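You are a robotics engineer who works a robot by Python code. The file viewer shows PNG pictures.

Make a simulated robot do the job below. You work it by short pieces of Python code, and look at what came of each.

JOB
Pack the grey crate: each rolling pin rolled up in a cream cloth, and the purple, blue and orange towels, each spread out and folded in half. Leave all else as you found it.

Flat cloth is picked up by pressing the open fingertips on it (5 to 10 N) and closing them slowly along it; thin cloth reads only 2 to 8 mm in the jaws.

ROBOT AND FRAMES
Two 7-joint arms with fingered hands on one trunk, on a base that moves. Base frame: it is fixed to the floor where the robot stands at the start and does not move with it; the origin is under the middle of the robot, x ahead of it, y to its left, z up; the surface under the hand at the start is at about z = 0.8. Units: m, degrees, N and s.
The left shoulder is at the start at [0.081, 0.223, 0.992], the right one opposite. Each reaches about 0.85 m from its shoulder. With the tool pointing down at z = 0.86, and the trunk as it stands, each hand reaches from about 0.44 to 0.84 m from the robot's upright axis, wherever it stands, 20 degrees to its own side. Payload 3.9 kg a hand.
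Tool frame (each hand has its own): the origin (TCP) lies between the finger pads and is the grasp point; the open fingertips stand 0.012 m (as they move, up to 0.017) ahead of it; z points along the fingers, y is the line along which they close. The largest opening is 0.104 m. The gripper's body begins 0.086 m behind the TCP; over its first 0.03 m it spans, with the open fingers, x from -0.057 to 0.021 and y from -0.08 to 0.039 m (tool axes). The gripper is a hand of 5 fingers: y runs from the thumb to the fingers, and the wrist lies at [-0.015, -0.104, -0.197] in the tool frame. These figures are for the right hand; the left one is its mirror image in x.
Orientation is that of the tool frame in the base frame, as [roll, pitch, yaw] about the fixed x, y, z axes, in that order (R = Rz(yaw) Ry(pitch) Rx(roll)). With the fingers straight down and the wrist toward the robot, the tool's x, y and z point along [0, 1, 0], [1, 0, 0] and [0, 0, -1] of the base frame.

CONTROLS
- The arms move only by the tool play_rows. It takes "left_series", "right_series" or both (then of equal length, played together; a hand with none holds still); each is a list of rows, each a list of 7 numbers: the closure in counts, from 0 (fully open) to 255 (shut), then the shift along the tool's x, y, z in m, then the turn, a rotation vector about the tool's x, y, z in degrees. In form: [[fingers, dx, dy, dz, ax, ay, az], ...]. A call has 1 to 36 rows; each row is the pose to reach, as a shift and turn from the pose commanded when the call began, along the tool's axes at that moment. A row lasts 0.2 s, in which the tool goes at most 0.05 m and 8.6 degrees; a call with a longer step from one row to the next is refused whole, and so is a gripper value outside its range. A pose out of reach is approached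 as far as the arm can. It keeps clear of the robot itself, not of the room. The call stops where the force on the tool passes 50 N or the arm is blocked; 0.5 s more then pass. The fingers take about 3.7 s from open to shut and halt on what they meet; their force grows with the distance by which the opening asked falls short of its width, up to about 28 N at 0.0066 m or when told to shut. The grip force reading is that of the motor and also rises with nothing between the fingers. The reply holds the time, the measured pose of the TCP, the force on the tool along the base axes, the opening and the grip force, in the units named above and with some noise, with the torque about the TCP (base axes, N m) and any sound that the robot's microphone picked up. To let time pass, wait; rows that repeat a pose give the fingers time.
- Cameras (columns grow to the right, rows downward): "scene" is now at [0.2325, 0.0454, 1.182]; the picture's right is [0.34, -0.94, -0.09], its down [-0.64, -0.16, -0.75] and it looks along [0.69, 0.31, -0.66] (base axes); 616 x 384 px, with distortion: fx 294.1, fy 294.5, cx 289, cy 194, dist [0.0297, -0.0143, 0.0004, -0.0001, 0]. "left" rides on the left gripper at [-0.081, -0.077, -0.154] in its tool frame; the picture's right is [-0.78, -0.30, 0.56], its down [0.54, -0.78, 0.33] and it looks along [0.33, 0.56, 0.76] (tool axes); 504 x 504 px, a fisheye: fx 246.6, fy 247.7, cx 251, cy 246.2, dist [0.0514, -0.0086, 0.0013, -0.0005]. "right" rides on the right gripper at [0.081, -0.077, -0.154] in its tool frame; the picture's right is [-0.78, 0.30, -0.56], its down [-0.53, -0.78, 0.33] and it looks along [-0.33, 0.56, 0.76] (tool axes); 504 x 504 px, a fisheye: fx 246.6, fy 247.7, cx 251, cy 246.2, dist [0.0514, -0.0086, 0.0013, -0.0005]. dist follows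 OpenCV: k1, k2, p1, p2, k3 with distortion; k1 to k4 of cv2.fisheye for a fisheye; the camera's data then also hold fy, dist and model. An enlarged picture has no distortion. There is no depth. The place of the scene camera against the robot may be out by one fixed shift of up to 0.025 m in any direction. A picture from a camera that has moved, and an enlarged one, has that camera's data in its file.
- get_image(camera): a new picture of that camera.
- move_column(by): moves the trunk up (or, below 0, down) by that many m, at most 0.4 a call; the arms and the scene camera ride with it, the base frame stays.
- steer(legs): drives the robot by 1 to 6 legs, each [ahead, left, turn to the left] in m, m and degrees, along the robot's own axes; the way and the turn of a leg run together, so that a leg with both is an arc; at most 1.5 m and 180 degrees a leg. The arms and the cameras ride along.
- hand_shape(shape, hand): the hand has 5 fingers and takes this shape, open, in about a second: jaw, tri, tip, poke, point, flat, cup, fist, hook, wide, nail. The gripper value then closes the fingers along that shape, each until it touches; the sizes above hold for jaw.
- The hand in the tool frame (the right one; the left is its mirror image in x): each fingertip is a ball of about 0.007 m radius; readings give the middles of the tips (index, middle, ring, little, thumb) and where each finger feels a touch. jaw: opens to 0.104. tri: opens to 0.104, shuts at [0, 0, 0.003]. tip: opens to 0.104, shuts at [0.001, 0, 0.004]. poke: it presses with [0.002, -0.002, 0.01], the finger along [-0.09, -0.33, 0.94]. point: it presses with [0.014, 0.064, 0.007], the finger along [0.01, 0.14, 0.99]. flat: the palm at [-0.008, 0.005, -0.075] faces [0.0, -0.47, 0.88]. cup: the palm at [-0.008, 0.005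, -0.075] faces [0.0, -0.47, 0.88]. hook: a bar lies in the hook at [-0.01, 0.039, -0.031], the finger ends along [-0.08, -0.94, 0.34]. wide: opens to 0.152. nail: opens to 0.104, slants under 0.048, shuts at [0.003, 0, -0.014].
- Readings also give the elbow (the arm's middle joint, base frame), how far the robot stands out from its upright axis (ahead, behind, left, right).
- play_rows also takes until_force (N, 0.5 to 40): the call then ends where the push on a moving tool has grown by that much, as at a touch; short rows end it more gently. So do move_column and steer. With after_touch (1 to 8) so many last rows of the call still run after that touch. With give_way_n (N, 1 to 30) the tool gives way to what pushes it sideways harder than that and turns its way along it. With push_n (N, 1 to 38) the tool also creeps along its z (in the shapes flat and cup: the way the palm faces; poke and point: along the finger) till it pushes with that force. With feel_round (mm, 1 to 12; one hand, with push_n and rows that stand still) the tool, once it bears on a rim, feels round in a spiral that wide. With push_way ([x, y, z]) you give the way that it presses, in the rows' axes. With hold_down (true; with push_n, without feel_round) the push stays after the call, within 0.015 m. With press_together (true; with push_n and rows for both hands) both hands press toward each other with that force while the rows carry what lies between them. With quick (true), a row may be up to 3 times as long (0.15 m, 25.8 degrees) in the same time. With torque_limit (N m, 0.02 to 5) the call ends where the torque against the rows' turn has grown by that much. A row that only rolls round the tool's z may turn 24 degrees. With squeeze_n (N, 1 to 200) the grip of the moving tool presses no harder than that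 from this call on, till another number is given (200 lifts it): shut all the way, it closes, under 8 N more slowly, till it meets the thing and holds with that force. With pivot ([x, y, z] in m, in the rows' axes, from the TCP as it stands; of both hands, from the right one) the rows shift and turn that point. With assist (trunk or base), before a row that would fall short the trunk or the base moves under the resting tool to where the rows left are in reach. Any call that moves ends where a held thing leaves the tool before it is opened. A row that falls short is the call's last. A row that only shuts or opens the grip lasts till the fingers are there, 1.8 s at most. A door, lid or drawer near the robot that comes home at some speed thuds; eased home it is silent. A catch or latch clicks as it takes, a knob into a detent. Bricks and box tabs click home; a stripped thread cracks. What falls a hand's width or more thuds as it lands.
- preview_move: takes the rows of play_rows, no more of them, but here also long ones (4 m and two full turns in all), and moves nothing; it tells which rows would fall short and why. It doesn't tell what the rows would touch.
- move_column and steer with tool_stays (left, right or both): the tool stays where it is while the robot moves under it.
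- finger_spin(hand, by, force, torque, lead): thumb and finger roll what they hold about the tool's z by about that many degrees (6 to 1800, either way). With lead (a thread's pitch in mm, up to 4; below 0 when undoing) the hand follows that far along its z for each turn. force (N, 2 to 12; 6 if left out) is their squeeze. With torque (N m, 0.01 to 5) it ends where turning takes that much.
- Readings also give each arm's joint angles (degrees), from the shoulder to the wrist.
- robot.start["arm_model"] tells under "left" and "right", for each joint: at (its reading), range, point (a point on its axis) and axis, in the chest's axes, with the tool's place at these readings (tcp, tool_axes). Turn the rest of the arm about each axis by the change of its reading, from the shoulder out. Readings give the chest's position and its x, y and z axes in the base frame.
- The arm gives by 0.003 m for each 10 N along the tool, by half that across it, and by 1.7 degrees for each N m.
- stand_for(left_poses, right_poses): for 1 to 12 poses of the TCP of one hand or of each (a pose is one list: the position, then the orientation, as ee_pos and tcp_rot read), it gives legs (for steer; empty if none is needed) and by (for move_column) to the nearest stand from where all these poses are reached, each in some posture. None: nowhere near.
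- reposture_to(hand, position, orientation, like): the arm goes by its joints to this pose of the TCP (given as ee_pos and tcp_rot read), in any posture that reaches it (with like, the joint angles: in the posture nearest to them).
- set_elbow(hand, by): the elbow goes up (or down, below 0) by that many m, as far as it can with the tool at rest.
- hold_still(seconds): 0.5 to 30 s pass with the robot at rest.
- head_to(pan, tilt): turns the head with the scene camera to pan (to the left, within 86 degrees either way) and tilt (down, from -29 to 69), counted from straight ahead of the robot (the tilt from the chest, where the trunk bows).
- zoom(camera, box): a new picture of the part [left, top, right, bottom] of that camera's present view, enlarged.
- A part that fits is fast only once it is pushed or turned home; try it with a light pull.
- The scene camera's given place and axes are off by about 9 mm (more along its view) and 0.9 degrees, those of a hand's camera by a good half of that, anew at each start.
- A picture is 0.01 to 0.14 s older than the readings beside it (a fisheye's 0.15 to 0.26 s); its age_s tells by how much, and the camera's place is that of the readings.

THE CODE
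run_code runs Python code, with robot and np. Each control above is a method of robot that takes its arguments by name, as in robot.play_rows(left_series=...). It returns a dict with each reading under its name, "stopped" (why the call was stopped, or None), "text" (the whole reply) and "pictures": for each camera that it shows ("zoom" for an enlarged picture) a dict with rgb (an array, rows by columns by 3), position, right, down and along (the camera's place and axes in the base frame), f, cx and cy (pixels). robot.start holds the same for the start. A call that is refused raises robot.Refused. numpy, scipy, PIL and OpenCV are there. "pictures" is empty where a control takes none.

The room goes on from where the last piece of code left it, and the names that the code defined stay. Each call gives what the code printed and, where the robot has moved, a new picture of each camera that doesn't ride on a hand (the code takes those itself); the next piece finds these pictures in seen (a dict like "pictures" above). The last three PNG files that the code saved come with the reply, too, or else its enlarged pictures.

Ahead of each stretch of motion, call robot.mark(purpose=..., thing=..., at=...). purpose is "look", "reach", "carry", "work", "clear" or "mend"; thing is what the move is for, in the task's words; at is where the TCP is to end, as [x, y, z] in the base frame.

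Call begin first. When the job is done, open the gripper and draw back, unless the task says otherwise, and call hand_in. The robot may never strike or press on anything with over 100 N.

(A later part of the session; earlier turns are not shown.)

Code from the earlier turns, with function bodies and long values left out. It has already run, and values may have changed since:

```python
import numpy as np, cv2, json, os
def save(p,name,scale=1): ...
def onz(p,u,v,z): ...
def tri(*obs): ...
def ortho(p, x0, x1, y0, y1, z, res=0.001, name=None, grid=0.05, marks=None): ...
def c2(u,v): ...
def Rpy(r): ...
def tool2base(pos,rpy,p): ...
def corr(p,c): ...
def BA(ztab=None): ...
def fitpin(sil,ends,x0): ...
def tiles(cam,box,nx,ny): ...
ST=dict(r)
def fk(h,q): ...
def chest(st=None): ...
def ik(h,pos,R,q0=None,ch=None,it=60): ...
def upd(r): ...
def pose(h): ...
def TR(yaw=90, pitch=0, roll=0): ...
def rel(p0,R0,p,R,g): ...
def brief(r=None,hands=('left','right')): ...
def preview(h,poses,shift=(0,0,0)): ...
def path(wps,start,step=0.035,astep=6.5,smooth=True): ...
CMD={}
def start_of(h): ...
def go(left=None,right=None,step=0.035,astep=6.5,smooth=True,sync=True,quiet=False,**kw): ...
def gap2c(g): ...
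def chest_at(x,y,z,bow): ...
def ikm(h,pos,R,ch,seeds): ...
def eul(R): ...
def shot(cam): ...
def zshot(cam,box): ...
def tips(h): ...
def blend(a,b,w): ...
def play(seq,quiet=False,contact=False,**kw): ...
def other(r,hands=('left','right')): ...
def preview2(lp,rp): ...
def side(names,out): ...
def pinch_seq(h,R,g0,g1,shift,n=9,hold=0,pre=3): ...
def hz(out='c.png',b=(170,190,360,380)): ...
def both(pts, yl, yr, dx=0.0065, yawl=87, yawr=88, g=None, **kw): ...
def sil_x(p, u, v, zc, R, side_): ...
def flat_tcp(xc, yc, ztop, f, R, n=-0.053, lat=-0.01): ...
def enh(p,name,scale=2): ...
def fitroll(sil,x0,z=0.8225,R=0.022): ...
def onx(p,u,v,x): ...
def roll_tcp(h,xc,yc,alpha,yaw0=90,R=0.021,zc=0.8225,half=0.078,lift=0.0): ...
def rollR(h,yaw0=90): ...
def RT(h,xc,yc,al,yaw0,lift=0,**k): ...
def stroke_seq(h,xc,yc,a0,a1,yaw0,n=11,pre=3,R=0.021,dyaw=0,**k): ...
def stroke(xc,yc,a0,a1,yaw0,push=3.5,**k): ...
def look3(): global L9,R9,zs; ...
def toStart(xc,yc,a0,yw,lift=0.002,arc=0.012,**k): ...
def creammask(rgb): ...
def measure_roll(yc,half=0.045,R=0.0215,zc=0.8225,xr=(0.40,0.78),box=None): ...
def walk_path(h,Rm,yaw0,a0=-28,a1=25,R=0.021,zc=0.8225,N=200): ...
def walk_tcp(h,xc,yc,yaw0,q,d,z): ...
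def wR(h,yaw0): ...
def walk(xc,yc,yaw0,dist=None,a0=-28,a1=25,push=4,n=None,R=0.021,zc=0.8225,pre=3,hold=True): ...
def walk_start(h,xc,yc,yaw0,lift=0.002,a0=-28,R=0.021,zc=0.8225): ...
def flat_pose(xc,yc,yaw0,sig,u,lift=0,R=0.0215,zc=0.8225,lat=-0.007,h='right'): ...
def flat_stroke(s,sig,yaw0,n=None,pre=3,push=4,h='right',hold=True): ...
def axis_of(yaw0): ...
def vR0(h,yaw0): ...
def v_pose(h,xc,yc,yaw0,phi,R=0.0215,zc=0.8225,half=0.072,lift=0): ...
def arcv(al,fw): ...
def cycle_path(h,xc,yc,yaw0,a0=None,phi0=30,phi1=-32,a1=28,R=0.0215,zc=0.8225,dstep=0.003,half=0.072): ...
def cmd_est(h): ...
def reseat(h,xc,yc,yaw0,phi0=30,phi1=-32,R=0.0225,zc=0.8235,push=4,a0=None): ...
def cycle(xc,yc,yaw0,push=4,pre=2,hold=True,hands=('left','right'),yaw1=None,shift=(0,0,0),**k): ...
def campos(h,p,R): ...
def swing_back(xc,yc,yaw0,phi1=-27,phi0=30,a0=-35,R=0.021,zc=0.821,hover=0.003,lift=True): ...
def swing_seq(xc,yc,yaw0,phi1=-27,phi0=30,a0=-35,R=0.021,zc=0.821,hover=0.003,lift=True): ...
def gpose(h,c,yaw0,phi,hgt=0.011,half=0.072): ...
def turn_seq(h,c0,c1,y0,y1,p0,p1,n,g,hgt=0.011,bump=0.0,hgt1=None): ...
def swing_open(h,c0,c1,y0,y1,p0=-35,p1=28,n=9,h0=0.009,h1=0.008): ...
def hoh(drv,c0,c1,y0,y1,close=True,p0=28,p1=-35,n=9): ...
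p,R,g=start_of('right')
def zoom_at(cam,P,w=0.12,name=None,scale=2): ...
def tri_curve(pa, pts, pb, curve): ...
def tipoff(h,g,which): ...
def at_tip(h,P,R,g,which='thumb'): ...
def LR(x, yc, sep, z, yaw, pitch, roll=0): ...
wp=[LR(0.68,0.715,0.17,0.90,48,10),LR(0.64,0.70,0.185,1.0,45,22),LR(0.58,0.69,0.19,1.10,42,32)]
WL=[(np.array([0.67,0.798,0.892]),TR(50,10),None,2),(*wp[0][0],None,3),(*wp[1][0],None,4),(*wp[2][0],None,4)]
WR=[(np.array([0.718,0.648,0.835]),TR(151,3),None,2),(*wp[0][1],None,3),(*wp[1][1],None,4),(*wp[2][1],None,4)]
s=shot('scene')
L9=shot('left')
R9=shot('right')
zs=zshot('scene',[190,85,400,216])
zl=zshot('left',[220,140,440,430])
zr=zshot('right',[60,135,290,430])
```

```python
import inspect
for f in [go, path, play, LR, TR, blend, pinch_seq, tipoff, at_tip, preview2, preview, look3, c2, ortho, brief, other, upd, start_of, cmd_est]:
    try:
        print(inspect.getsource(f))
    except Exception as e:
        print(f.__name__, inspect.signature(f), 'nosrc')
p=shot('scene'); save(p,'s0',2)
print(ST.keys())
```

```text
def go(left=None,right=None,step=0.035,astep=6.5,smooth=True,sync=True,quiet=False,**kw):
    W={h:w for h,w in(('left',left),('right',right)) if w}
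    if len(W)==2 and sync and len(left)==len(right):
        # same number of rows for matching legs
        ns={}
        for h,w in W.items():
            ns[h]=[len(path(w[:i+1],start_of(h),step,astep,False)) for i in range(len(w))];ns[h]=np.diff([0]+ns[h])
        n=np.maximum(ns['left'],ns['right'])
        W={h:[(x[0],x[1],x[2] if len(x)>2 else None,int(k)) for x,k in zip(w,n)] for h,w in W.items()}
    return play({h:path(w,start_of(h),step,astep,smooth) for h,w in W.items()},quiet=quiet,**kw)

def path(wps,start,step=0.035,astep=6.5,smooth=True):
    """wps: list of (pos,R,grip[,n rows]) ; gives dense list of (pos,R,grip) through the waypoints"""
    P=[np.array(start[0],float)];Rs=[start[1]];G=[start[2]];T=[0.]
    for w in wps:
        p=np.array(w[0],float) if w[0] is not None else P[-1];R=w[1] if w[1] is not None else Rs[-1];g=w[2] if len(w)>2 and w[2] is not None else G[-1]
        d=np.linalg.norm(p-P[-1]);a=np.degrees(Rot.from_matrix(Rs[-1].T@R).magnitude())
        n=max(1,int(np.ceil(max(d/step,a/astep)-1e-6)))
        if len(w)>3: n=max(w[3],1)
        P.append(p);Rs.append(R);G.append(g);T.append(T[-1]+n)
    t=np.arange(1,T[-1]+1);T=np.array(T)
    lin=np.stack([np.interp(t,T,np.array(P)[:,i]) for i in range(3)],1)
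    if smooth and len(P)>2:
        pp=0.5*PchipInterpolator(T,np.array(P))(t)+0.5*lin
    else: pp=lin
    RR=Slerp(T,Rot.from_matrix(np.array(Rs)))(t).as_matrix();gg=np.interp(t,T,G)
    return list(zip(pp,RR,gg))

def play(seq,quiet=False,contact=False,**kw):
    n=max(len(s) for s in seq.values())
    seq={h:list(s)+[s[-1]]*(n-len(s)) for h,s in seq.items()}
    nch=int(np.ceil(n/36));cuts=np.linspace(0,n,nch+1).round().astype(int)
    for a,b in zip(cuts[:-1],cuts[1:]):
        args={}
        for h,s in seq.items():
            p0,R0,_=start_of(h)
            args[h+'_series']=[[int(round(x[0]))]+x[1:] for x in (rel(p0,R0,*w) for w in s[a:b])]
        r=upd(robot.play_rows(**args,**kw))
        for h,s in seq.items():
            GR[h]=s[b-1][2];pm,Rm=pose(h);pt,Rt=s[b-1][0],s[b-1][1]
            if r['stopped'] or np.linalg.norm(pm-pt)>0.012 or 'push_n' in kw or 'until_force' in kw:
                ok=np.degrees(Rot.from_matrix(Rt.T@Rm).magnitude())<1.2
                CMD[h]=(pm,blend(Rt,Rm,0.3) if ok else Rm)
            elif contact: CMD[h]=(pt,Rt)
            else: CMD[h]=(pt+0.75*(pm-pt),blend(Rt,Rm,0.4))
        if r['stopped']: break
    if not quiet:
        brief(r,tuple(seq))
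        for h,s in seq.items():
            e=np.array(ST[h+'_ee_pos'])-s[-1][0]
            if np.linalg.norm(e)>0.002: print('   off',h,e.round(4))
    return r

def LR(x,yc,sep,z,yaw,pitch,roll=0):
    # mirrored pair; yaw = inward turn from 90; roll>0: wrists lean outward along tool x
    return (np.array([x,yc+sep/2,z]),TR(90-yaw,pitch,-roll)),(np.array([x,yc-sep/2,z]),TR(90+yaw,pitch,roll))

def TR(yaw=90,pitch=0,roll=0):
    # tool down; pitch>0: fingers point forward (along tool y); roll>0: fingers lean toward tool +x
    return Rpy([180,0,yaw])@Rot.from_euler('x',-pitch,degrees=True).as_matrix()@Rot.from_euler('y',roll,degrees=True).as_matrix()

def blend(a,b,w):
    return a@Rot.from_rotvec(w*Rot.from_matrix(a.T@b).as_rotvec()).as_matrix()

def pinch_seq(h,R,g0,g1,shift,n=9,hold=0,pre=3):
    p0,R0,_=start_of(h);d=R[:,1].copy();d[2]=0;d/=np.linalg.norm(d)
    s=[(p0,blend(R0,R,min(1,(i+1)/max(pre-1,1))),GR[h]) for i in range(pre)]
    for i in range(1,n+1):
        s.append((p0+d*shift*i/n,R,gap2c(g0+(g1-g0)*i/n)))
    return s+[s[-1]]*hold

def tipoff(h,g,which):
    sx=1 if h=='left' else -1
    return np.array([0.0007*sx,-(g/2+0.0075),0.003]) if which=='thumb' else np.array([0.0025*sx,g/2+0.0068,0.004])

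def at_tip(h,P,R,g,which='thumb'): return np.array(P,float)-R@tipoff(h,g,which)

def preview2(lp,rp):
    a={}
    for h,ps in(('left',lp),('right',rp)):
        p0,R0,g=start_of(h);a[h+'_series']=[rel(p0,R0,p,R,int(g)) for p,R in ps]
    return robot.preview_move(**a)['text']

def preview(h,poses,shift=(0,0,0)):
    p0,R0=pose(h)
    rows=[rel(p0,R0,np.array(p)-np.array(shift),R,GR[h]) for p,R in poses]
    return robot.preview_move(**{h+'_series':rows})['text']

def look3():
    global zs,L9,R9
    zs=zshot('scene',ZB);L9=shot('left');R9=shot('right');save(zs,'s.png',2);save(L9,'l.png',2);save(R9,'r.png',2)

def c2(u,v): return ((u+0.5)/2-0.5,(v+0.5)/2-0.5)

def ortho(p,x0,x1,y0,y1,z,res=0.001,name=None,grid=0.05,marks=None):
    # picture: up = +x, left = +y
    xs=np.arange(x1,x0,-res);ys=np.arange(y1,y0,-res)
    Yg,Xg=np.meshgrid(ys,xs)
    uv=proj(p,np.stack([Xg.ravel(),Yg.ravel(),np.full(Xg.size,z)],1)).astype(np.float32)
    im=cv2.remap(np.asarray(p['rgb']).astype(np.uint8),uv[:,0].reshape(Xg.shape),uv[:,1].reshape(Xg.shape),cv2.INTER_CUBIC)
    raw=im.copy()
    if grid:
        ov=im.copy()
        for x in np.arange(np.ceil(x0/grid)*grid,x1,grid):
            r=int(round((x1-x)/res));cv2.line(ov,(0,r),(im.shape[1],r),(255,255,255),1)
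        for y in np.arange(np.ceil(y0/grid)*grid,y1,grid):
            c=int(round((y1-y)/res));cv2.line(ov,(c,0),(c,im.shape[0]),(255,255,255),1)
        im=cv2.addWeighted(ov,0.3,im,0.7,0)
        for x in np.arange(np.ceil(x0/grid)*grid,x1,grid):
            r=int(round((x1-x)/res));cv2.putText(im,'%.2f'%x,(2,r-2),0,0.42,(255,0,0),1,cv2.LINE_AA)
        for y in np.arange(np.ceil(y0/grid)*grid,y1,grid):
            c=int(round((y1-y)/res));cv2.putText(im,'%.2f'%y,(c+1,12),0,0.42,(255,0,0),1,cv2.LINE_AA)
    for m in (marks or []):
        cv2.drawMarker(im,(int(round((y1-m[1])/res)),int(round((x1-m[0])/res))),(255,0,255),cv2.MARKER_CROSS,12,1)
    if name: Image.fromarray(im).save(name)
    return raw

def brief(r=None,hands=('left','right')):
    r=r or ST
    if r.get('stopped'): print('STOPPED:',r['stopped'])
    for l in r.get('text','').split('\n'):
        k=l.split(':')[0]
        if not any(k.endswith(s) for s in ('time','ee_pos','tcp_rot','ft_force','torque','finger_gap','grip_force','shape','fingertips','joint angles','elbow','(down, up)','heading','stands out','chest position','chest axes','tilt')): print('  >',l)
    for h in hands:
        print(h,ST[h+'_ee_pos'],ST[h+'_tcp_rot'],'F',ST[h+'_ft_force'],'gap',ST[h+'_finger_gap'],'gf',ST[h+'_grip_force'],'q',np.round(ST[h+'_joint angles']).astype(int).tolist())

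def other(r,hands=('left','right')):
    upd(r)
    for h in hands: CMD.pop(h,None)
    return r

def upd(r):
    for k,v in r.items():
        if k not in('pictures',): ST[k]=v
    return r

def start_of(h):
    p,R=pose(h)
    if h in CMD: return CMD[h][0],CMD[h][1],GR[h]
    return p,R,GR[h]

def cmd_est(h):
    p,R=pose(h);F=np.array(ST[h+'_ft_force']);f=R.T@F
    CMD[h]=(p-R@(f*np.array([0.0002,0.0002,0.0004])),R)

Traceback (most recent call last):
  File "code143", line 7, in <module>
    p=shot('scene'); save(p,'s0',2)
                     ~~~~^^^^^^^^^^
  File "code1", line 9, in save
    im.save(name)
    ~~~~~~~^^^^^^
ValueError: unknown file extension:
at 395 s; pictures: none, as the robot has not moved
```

```python
p=shot('scene'); save(p,'s0.png',2)
L9=shot('left');R9=shot('right');save(L9,'l.png',2);save(R9,'r.png',2)
print(ST['text'])
```

```text
time: 394.1
left_ee_pos: [0.579, 0.7841, 1.0997]
left_tcp_rot: [148.1, -0.2, 47.9]
left_ft_force: [0.5, 0.2, 0.2]
left_torque: [0.02, 0.09, -0.03]
left_finger_gap: 0.0048
left_grip_force: 12.1
left_shape: jaw
left_fingertips: [[-0.0053, 0.0093, 0.0042], [0.0111, 0.008, 0.0032], [0.0272, 0.0033, 0.0011], [0.0418, 0.0063, -0.0126], [-0.0024, -0.0075, 0.0023]]
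left_joint angles: [126.2, 56.8, -127.4, 127.6, 26.6, -20.3, 80.5]
left_elbow: [0.294, 1.174, 1.296]
right_ee_pos: [0.5798, 0.5962, 1.0995]
right_tcp_rot: [148.4, -0.3, 132.3]
right_ft_force: [0.5, 0.3, 0.0]
right_torque: [-0.04, 0.04, 0.04]
right_finger_gap: 0.0056
right_grip_force: 11.9
right_shape: jaw
right_fingertips: [[0.0059, 0.0102, 0.0037], [-0.0108, 0.0098, 0.0043], [-0.0286, 0.0052, 0.0002], [-0.0424, 0.0072, -0.0121], [-0.0007, -0.0047, 0.0007]]
right_joint angles: [135.9, 49.6, -139.8, 127.4, 5.8, -18.5, 107.9]
right_elbow: [0.301, 0.221, 1.341]
left joints allow a turn about the tool's z of: [360.0, -130.0]
right joints allow a turn about the tool's z of: [120.0, -360.0]
trunk travel left (down, up): [-0.311, 0.08]
robot x, y, heading: [0.1127, 0.6812, 0.2]
stands out: [0.51, 0.36, 0.56, 0.54]
chest position: [0.0921, 0.6849, 1.1963]
chest axes: [[0.9996, 0.0032, -0.0263], [-0.0032, 1.0, -0.0002], [0.0263, 0.0002, 0.9997]]
head pan, tilt: [5.1, 51.9]
at 395 s; pictures: s0.png, l.png, r.png
```

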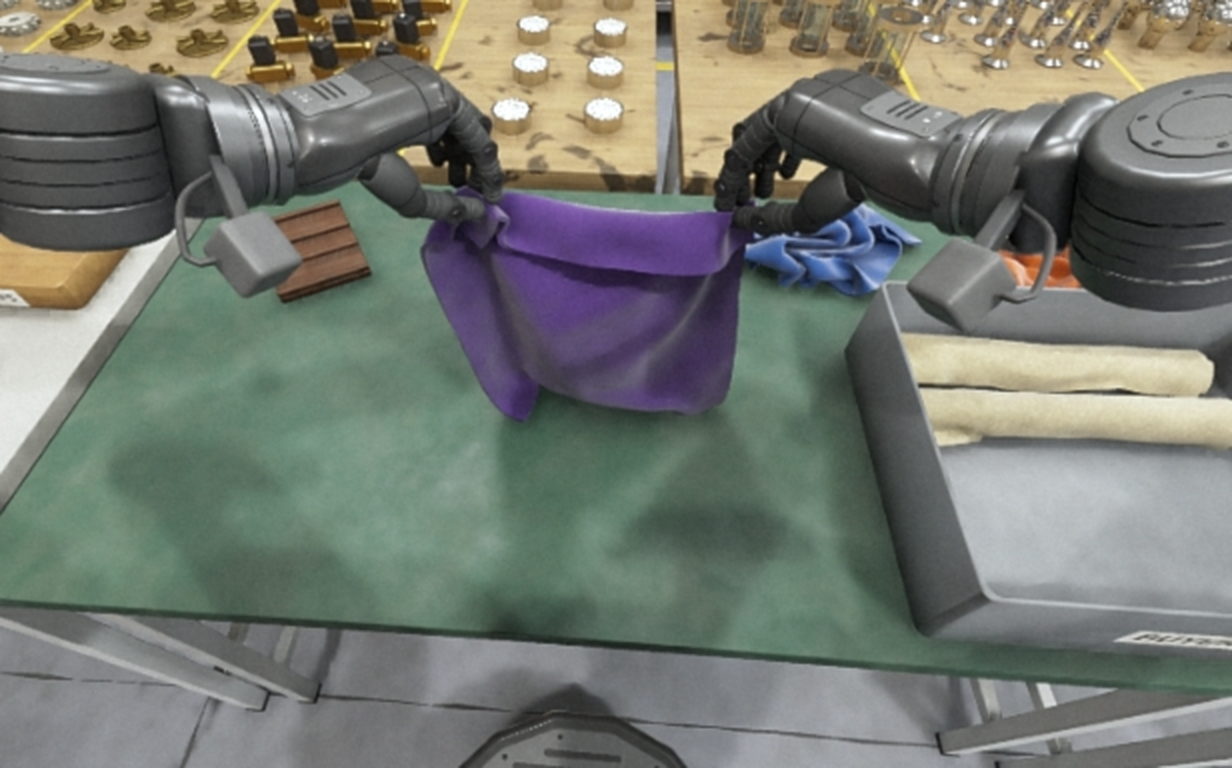

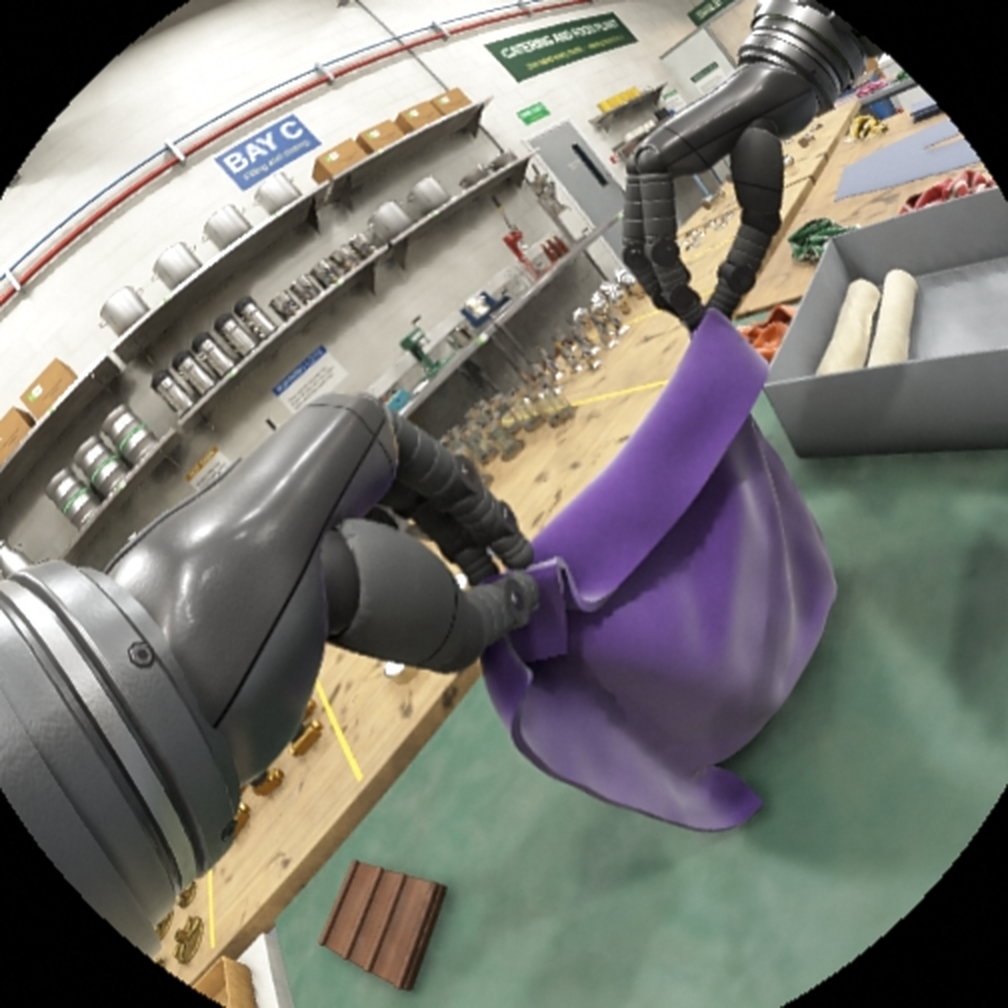

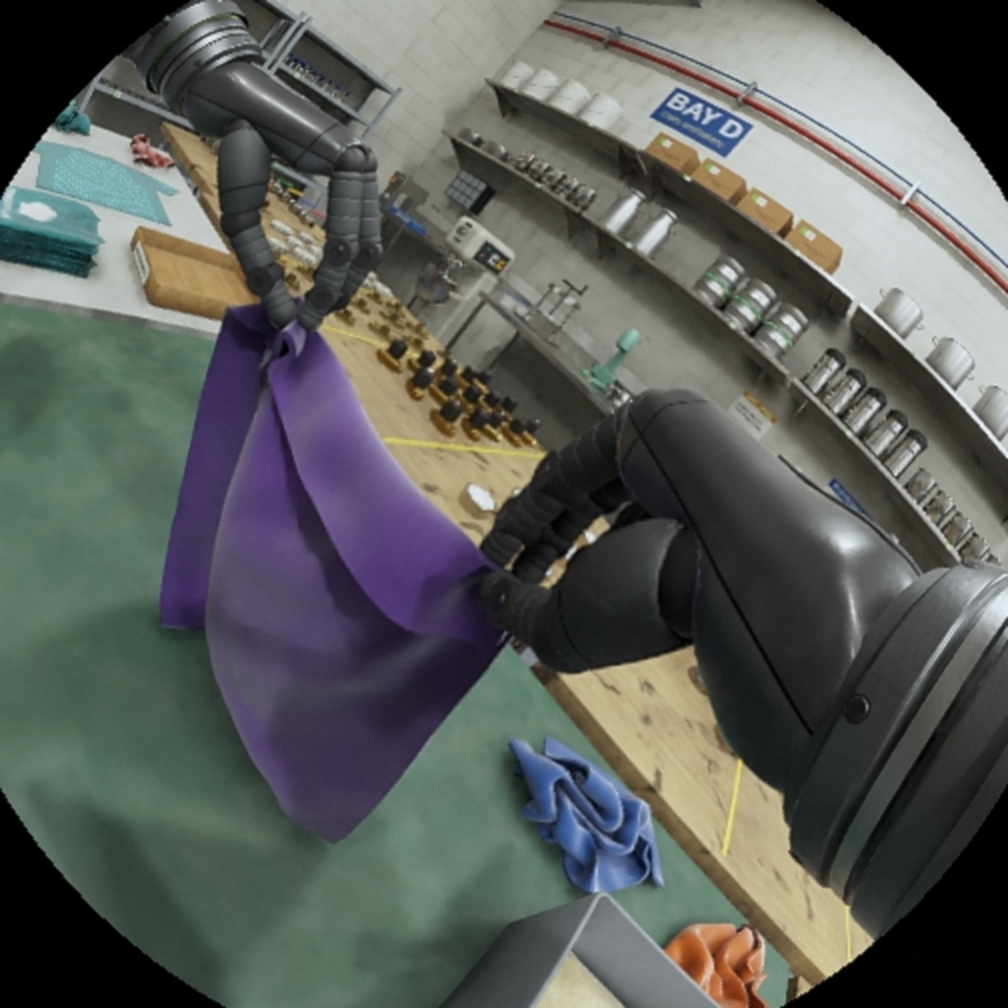

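```python
P1=tri((p,*c2(520,421)),(L9,*c2(762,805)),(R9,*c2(163,628)));print(P1)
P2=tri((p,*c2(725,400)),(L9,*c2(836,590)),(R9,*c2(333,842)));print(P2)
print(p['position'])
wps=[LR(0.54,0.69,0.20,1.15,45,35),LR(0.48,0.69,0.205,1.18,45,38),LR(0.50,0.69,0.205,1.12,45,38),LR(0.60,0.69,0.205,1.02,45,38),LR(0.70,0.69,0.205,0.92,45,36),LR(0.78,0.69,0.205,0.84,45,32),LR(0.82,0.69,0.205,0.83,45,32)]
print(preview2([w[0] for w in wps],[w[1] for w in wps]))
```

```text
(array([0.5838, 0.7744, 0.7997]), [0.0039, 0.0023, 0.0018])
(array([0.6326, 0.5484, 0.7826]), [0.0111, 0.0137, 0.0042])
[0.22729391 0.68111462 1.36205979]
left hand would fall short: row 2 (row 2: joint 4 at its end (1 is at the shoulder); short by 0.005 m and 0.0 degrees; another posture of the arm reaches the last pose; with assist the robot looks for a place from which the rows are in reach)
right hand would fall short: row 2, 3 (row 2: joint 4 at its end (1 is at the shoulder); short by 0.005 m and 0.0 degrees; another posture of the arm reaches the last pose; with assist the robot looks for a place from which the rows are in reach)
left fingertips at the last pose, as now bent (base frame): [[0.824, 0.782, 0.833], [0.835, 0.795, 0.833], [0.843, 0.811, 0.832], [0.85, 0.823, 0.845], [0.816, 0.795, 0.826]]
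right fingertips at the last pose, as now bent (base frame): [[0.823, 0.6, 0.831], [0.835, 0.588, 0.831], [0.842, 0.571, 0.832], [0.85, 0.557, 0.843], [0.817, 0.585, 0.826]]
at 395 s; pictures: scene
```

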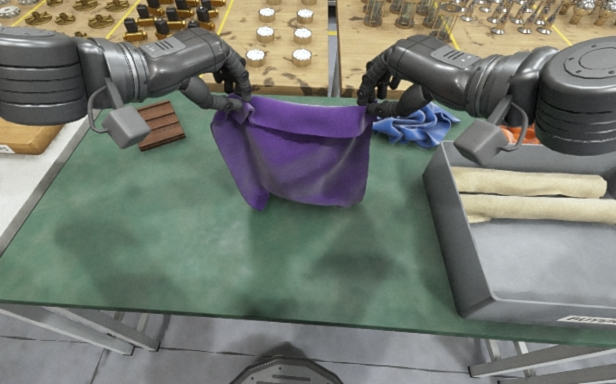

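```python
robot.mark(purpose='work',thing='purple towel',at=[0.515,0.69,1.17])
a=LR(0.555,0.69,0.198,1.145,44,33);b=LR(0.515,0.69,0.205,1.17,46,35)
print(preview2([a[0],b[0]],[a[1],b[1]]).split('fingertips')[0])
r=go(left=[(*a[0],255,3),(*b[0],255,3)],right=[(*a[1],255,3),(*b[1],255,3)])
p=shot('scene'); save(p,'s0.png',2)
L9=shot('left');R9=shot('right');save(L9,'l.png',2);save(R9,'r.png',2)
```

```text
every row is in reach
left 
  > left joints allow a turn about the tool's z of: [10.0, -30.0]
  > right joints allow a turn about the tool's z of: [30.0, -10.0]
left [0.5142, 0.7923, 1.1694] [145.0, -0.2, 43.8] F [0.3, -1.7, 0.2] gap 0.0048 gf 12.1 q [143, 66, -130, 137, 56, -19, 56]
right [0.5141, 0.5878, 1.1698] [145.0, 0.2, 136.1] F [0.7, 1.7, 0.0] gap 0.0053 gf 12.3 q [155, 58, -144, 137, 31, -14, 86]
at 399 s; pictures: scene, s0.png, l.png, r.png
```

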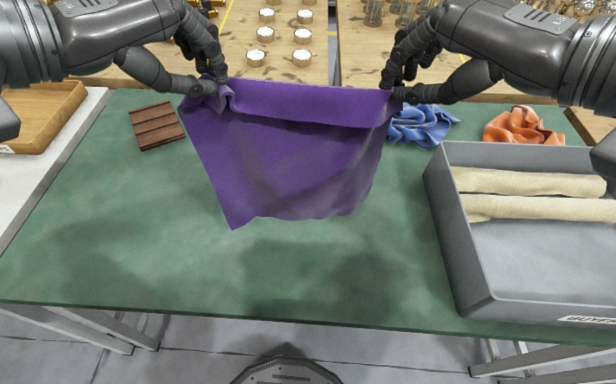

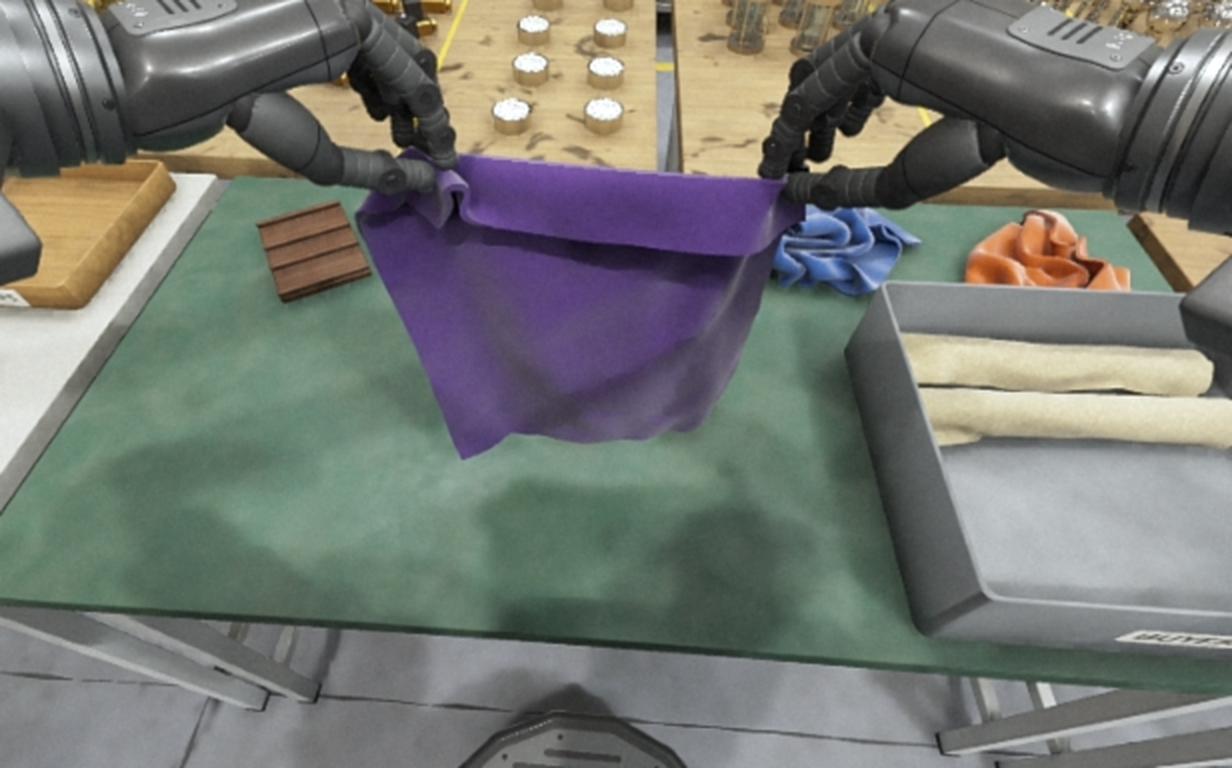

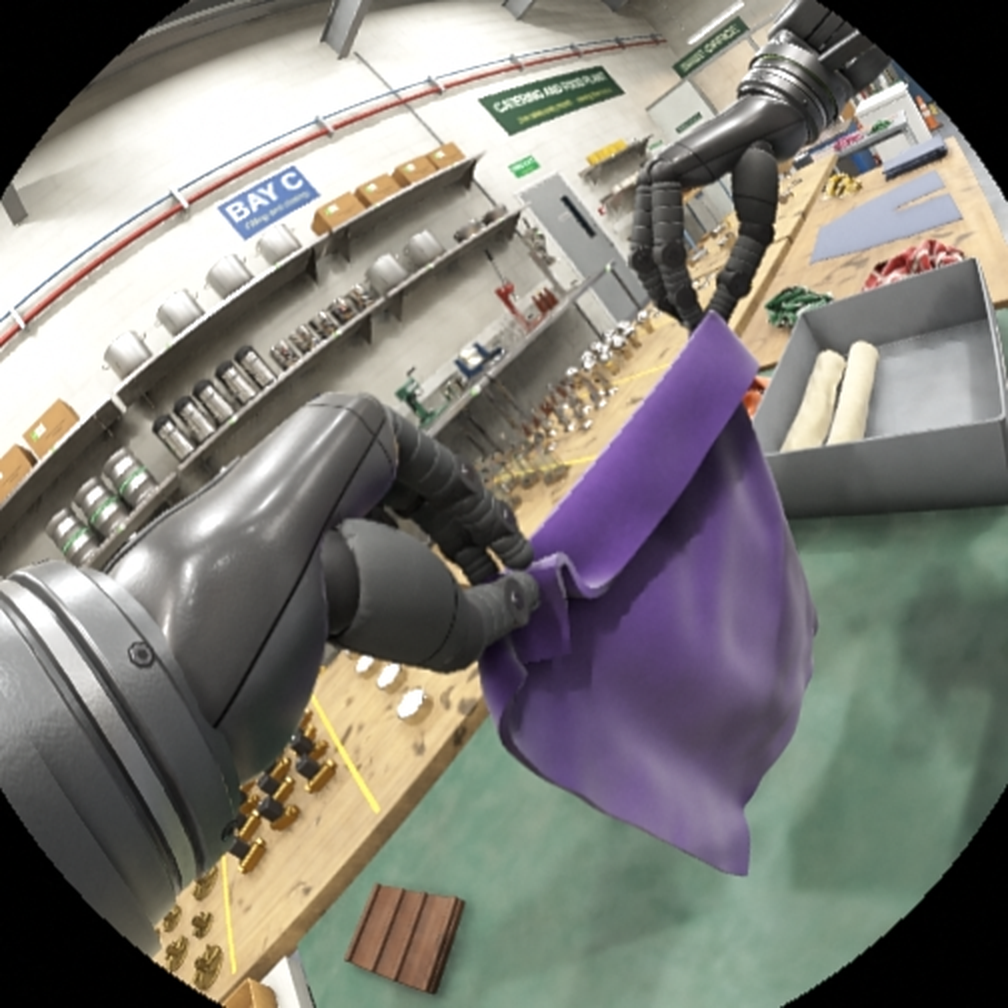

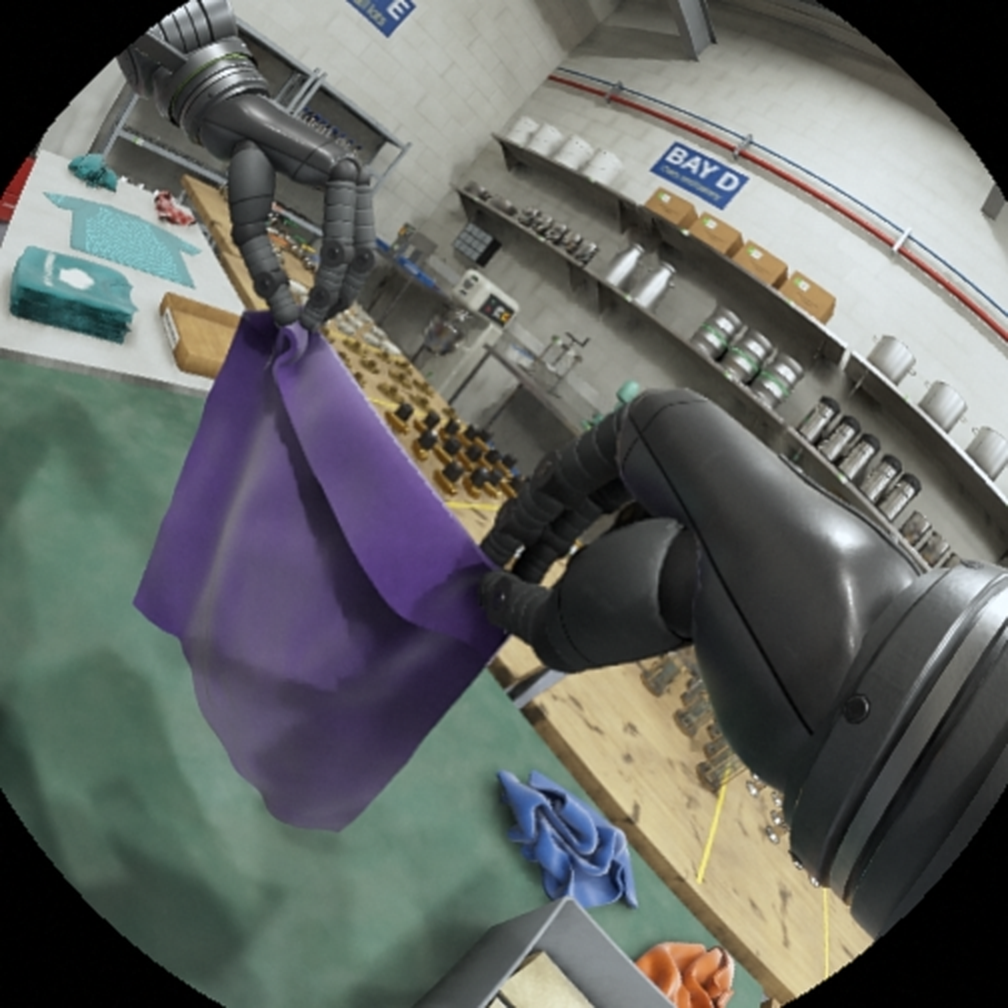

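```python
print(tri((p,*c2(463,460)),(L9,*c2(747,876)),(R9,*c2(134,602))))
print(tri((p,*c2(697,428)),(L9,*c2(817,627)),(R9,*c2(338,830))))
print(tri((p,*c2(697,428)),(R9,*c2(338,830))))
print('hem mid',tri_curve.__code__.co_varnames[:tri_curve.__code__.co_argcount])
print('left top corner', tri((p,*c2(440,228)),(L9,*c2(527,660))))
print('left shoulder', tri((p,*c2(358,218)),(R9,*c2(245,312))))
z=zshot('scene',[170,60,430,250]);save(z,'z.png',2)
```

```text
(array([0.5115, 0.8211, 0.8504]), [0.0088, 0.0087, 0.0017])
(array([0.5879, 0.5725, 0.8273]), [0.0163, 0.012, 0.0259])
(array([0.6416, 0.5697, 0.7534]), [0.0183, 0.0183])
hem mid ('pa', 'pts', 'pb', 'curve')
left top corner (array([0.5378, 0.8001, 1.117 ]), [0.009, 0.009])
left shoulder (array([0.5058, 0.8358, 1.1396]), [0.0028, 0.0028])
at 402 s; pictures: z.png
```

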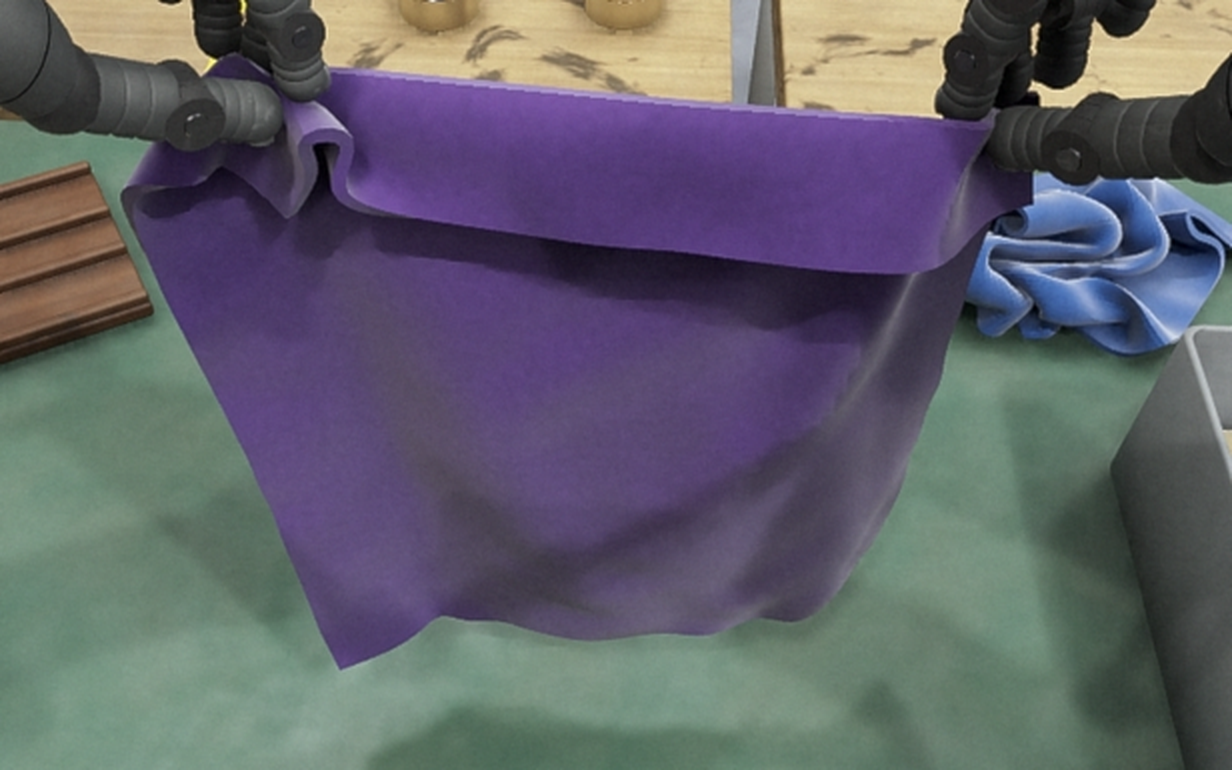

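```python
print(tri((L9,*c2(817,627)),(R9,*c2(338,830))))
for x,pt in((0.85,35),(0.87,40),(0.89,45)):
    wps=[LR(0.60,0.69,0.205,1.09,46,35),LR(0.70,0.69,0.205,1.0,46,36),LR(0.79,0.69,0.205,0.91,46,pt),LR(x,0.69,0.205,0.83,46,pt)]
    print(x,pt,preview2([w[0] for w in wps],[w[1] for w in wps]).split('left fingertips')[0])
```

```text
(array([0.5931, 0.5674, 0.8314]), [0.0184, 0.0184])
0.85 35 left hand would fall short: row 4 (row 4: the arm is stretched; short by 0.022 m and 0.0 degrees; the last pose is in reach with the trunk moved by -0.15 m; with assist the robot looks for a place from which the rows are in reach)
right hand would fall short: row 4 (row 4: the arm is stretched; short by 0.02 m and 0.0 degrees; the last pose is in reach with the trunk moved by -0.15 m; with assist the robot looks for a place from which the rows are in reach)

0.87 40 left hand would fall short: row 4 (row 4: the arm is stretched; short by 0.043 m and 0.0 degrees; the last pose is in reach with the trunk moved by -0.15 m; with assist the robot looks for a place from which the rows are in reach)
right hand would fall short: row 4 (row 4: the arm is stretched; short by 0.04 m and 0.0 degrees; the last pose is in reach with the trunk moved by -0.15 m; with assist the robot looks for a place from which the rows are in reach)

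0.89 45 left hand would fall short: row 4 (row 4: the arm is stretched; short by 0.064 m and 0.0 degrees; the last pose is in reach with the trunk moved by -0.2 m; with assist the robot looks for a place from which the rows are in reach)
right hand would fall short: row 4 (row 4: the arm is stretched; short by 0.062 m and 0.0 degrees; the last pose is in reach with the trunk moved by -0.2 m; with assist the robot looks for a place from which the rows are in reach)
at 402 s; pictures: scene
```

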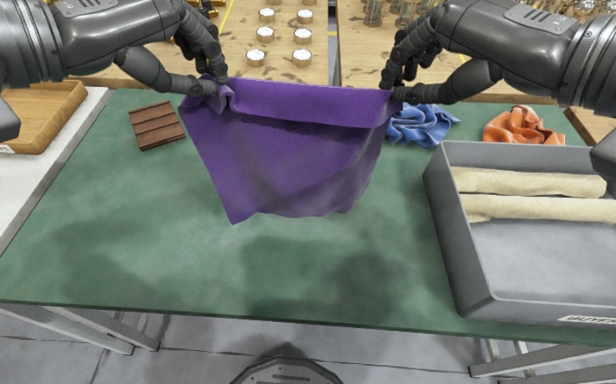

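```python
robot.mark(purpose='work',thing='purple towel',at=[0.64,0.69,1.08])
a=LR(0.55,0.69,0.203,1.128,46,35);b=LR(0.64,0.69,0.203,1.08,46,35)
r=go(left=[(*a[0],255,3),(*b[0],255,5)],right=[(*a[1],255,3),(*b[1],255,5)])
z=zshot('scene',[170,60,430,250]);save(z,'z.png',2)
L9=shot('left');R9=shot('right');save(L9,'l.png',2);save(R9,'r.png',2)
```

```text
> left joints allow a turn about the tool's z of: [360.0, -150.0]
  > right joints allow a turn about the tool's z of: [150.0, -360.0]
left [0.6403, 0.7919, 1.0806] [144.9, -0.1, 43.9] F [0.0, -1.2, 0.1] gap 0.0048 gf 12.3 q [111, 56, -117, 112, 37, -8, 61]
right [0.6402, 0.5887, 1.0793] [145.2, 0.0, 136.2] F [0.6, 1.2, 0.2] gap 0.0053 gf 11.8 q [114, 54, -121, 113, 20, -8, 80]
at 405 s; pictures: scene, z.png, l.png, r.png
```

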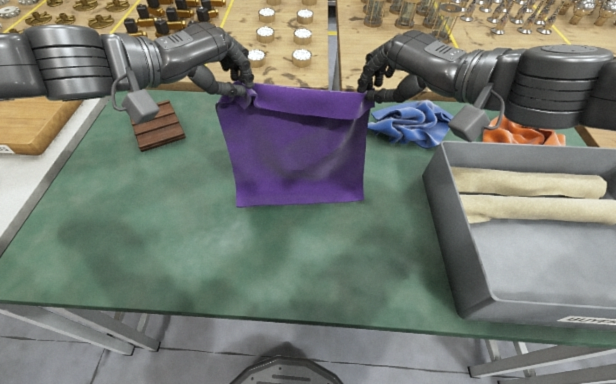

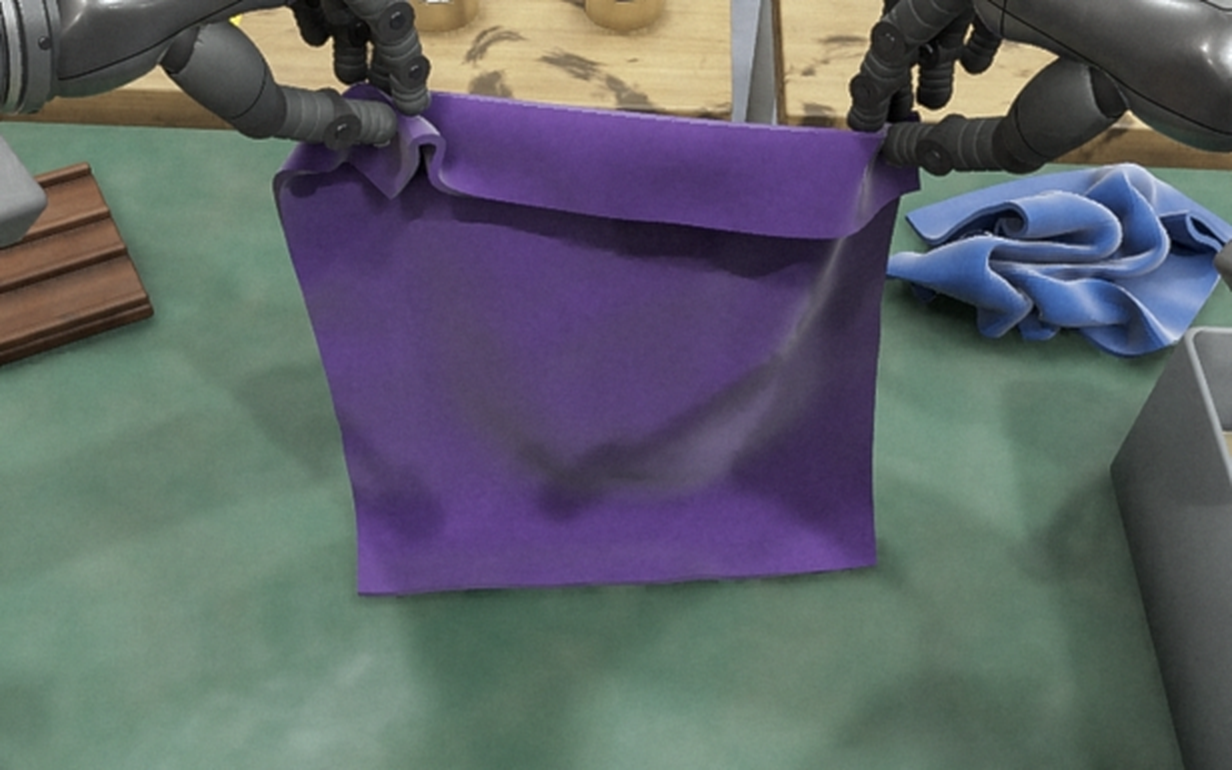

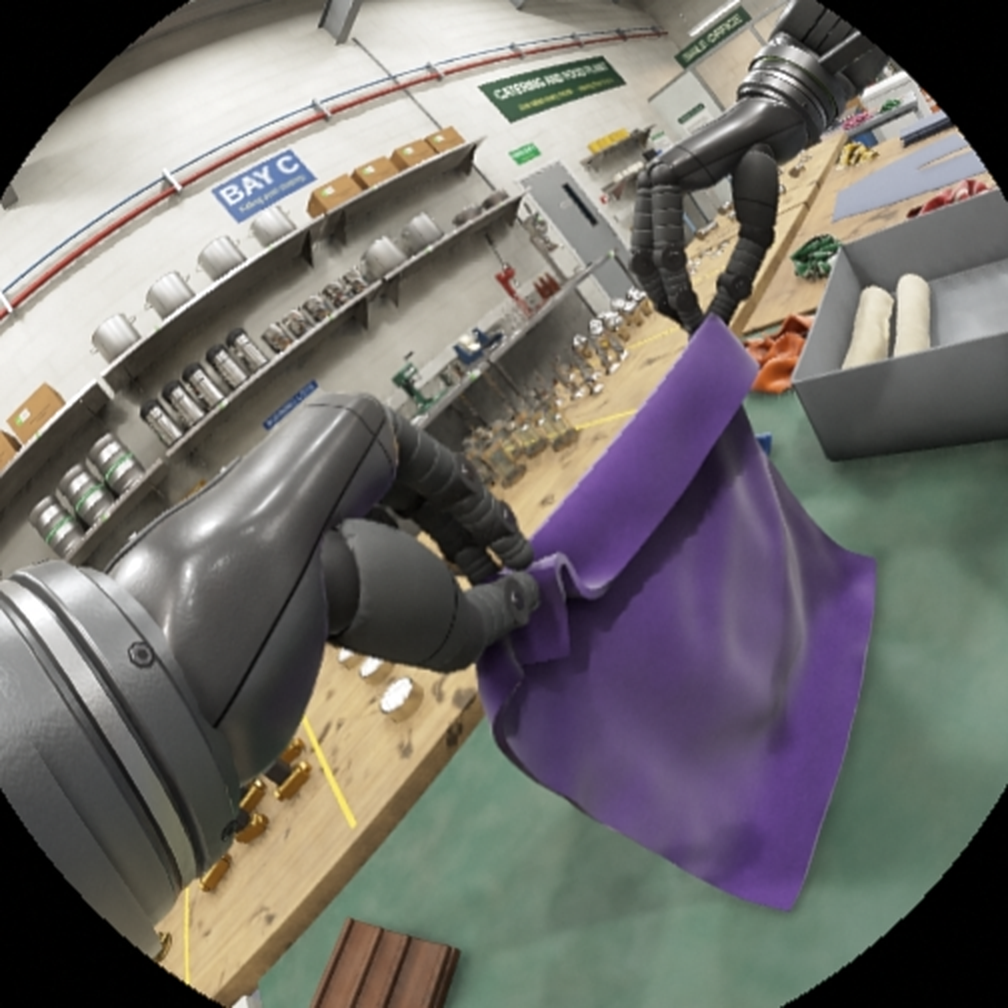

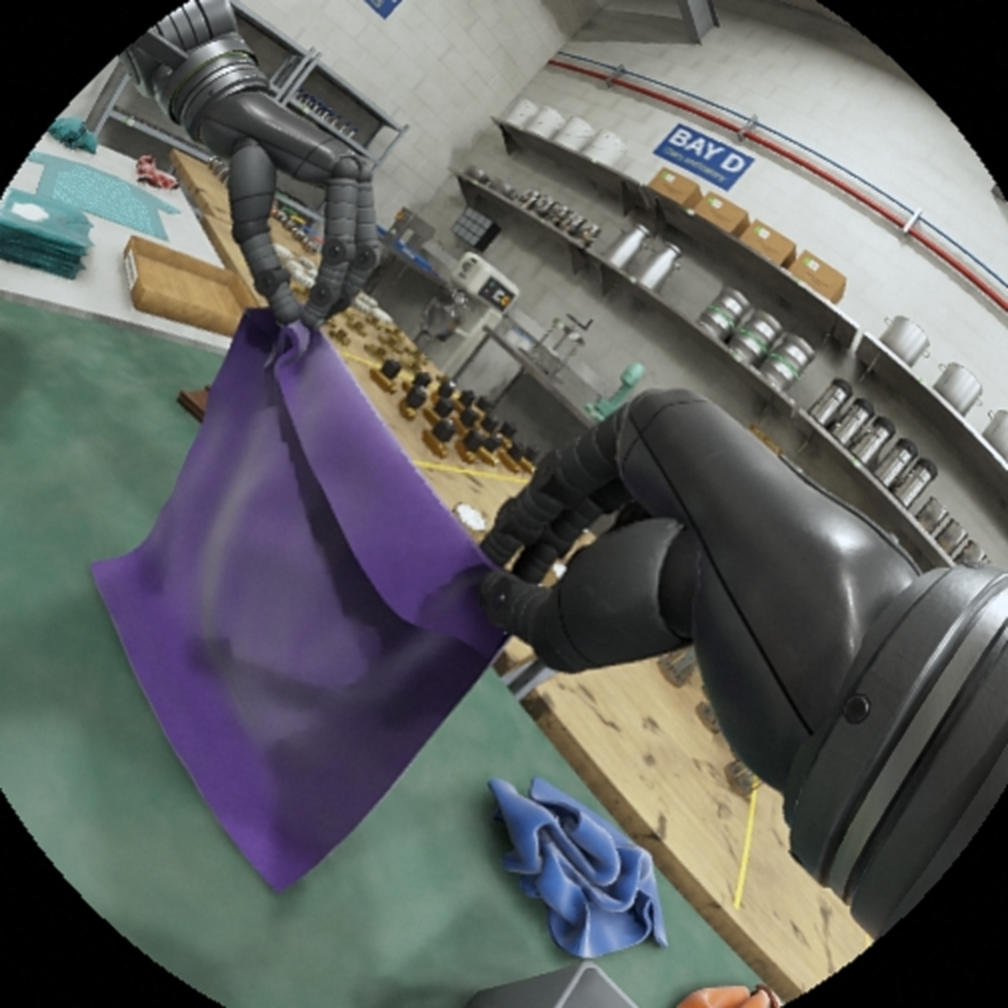

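```python
A=onz(z,*c2(358,595),0.803);B=onz(z,*c2(876,567),0.803);print(A,B,np.linalg.norm(A-B))
print(tri((z,*c2(358,595)),(L9,*c2(792,910)),(R9,*c2(92,566))))
print(tri((z,*c2(876,567)),(L9,*c2(876,558)),(R9,*c2(278,892))))
print(onz(L9,*c2(792,910),0.803),onz(R9,*c2(92,566),0.803),onz(L9,*c2(876,558),0.803),onz(R9,*c2(278,892),0.803))
```

```text
[0.58738899 0.83238551 0.803     ] [0.62941564 0.54183982 0.803     ] 0.29356947144473966
(array([0.5893, 0.8312, 0.8023]), [0.0019, 0.0014, 0.0016])
(array([0.6286, 0.5421, 0.8081]), [0.0024, 0.0015, 0.0012])
[0.58874963 0.82988134 0.803     ] [0.59075857 0.83094942 0.803     ] [0.63185232 0.53602309 0.803     ] [0.63204348 0.54229852 0.803     ]
at 405 s; pictures: none, as the robot has not moved
```

```python
def LR2(x,yc,sep,z,yl,yr,pitch):
    return LR(x,yc,sep,z,yl,pitch)[0],LR(x,yc,sep,z,yr,pitch)[1]
for xf in (0.86,0.89):
  wps=[LR2(0.75,0.70,0.203,1.13,46,46,35),LR2(xf,0.71,0.203,1.16,48,46,38),LR2(xf-0.04,0.71,0.203,1.122,50,46,35),LR2(xf-0.12,0.71,0.203,1.08,54,46,30),LR2(0.65,0.71,0.203,0.98,60,46,22),LR2(0.56,0.71,0.203,0.885,68,46,12),LR2(0.485,0.71,0.203,0.819,75,46,3)]
  print(xf,preview2([w[0] for w in wps],[w[1] for w in wps]))
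```

```text
0.86 every row is in reach
left fingertips at the last pose, as now bent (base frame): [[0.482, 0.801, 0.815], [0.499, 0.806, 0.815], [0.514, 0.816, 0.818], [0.528, 0.817, 0.831], [0.482, 0.817, 0.816]]
right fingertips at the last pose, as now bent (base frame): [[0.488, 0.62, 0.815], [0.5, 0.608, 0.815], [0.509, 0.593, 0.819], [0.52, 0.583, 0.831], [0.481, 0.606, 0.818]]
0.89 left hand would fall short: row 2 (row 2: the arm is stretched; short by 0.009 m and 0.0 degrees; another posture of the arm reaches the last pose; with assist the robot looks for a place from which the rows are in reach)
left fingertips at the last pose, as now bent (base frame): [[0.482, 0.801, 0.815], [0.499, 0.806, 0.815], [0.514, 0.816, 0.818], [0.528, 0.817, 0.831], [0.482, 0.817, 0.816]]
right fingertips at the last pose, as now bent (base frame): [[0.488, 0.62, 0.815], [0.5, 0.608, 0.815], [0.509, 0.593, 0.819], [0.52, 0.583, 0.831], [0.481, 0.606, 0.818]]
at 406 s; pictures: scene
```

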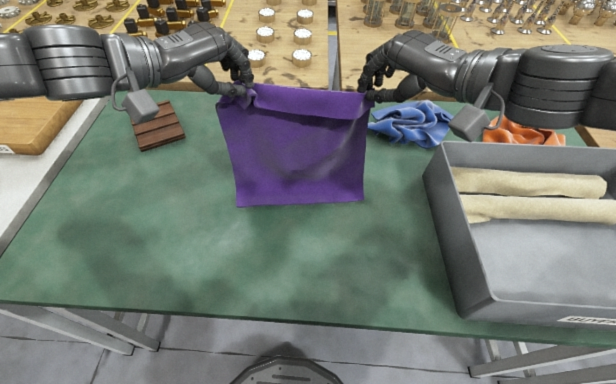

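```python
robot.mark(purpose='work',thing='purple towel',at=[0.72,0.71,1.075])
W=[(LR2(0.75,0.70,0.203,1.135,46,46,35),4),(LR2(0.86,0.71,0.203,1.165,48,46,38),5),(LR2(0.862,0.71,0.203,1.16,48,46,38),2),(LR2(0.82,0.71,0.203,1.122,50,46,35),3),(LR2(0.73,0.71,0.203,1.075,54,46,30),5)]
r=go(left=[(*w[0],255,n) for w,n in W],right=[(*w[1],255,n) for w,n in W])
z=zshot('scene',[170,60,430,250]);save(z,'z.png',2)
L9=shot('left');R9=shot('right');save(L9,'l.png',2);save(R9,'r.png',2)
```

```text
> left joints allow a turn about the tool's z of: [80.0, -200.0]
  > right joints allow a turn about the tool's z of: [200.0, -110.0]
left [0.7297, 0.8113, 1.0753] [149.9, -0.1, 36.1] F [0.5, -0.7, 0.2] gap 0.0048 gf 11.9 q [116, 40, -130, 82, 12, 21, 93]
right [0.7301, 0.608, 1.0751] [150.3, -0.1, 136.1] F [0.6, 0.7, 0.3] gap 0.005 gf 12.1 q [117, 35, -130, 89, 17, 4, 95]
at 411 s; pictures: scene, z.png, l.png, r.png
```

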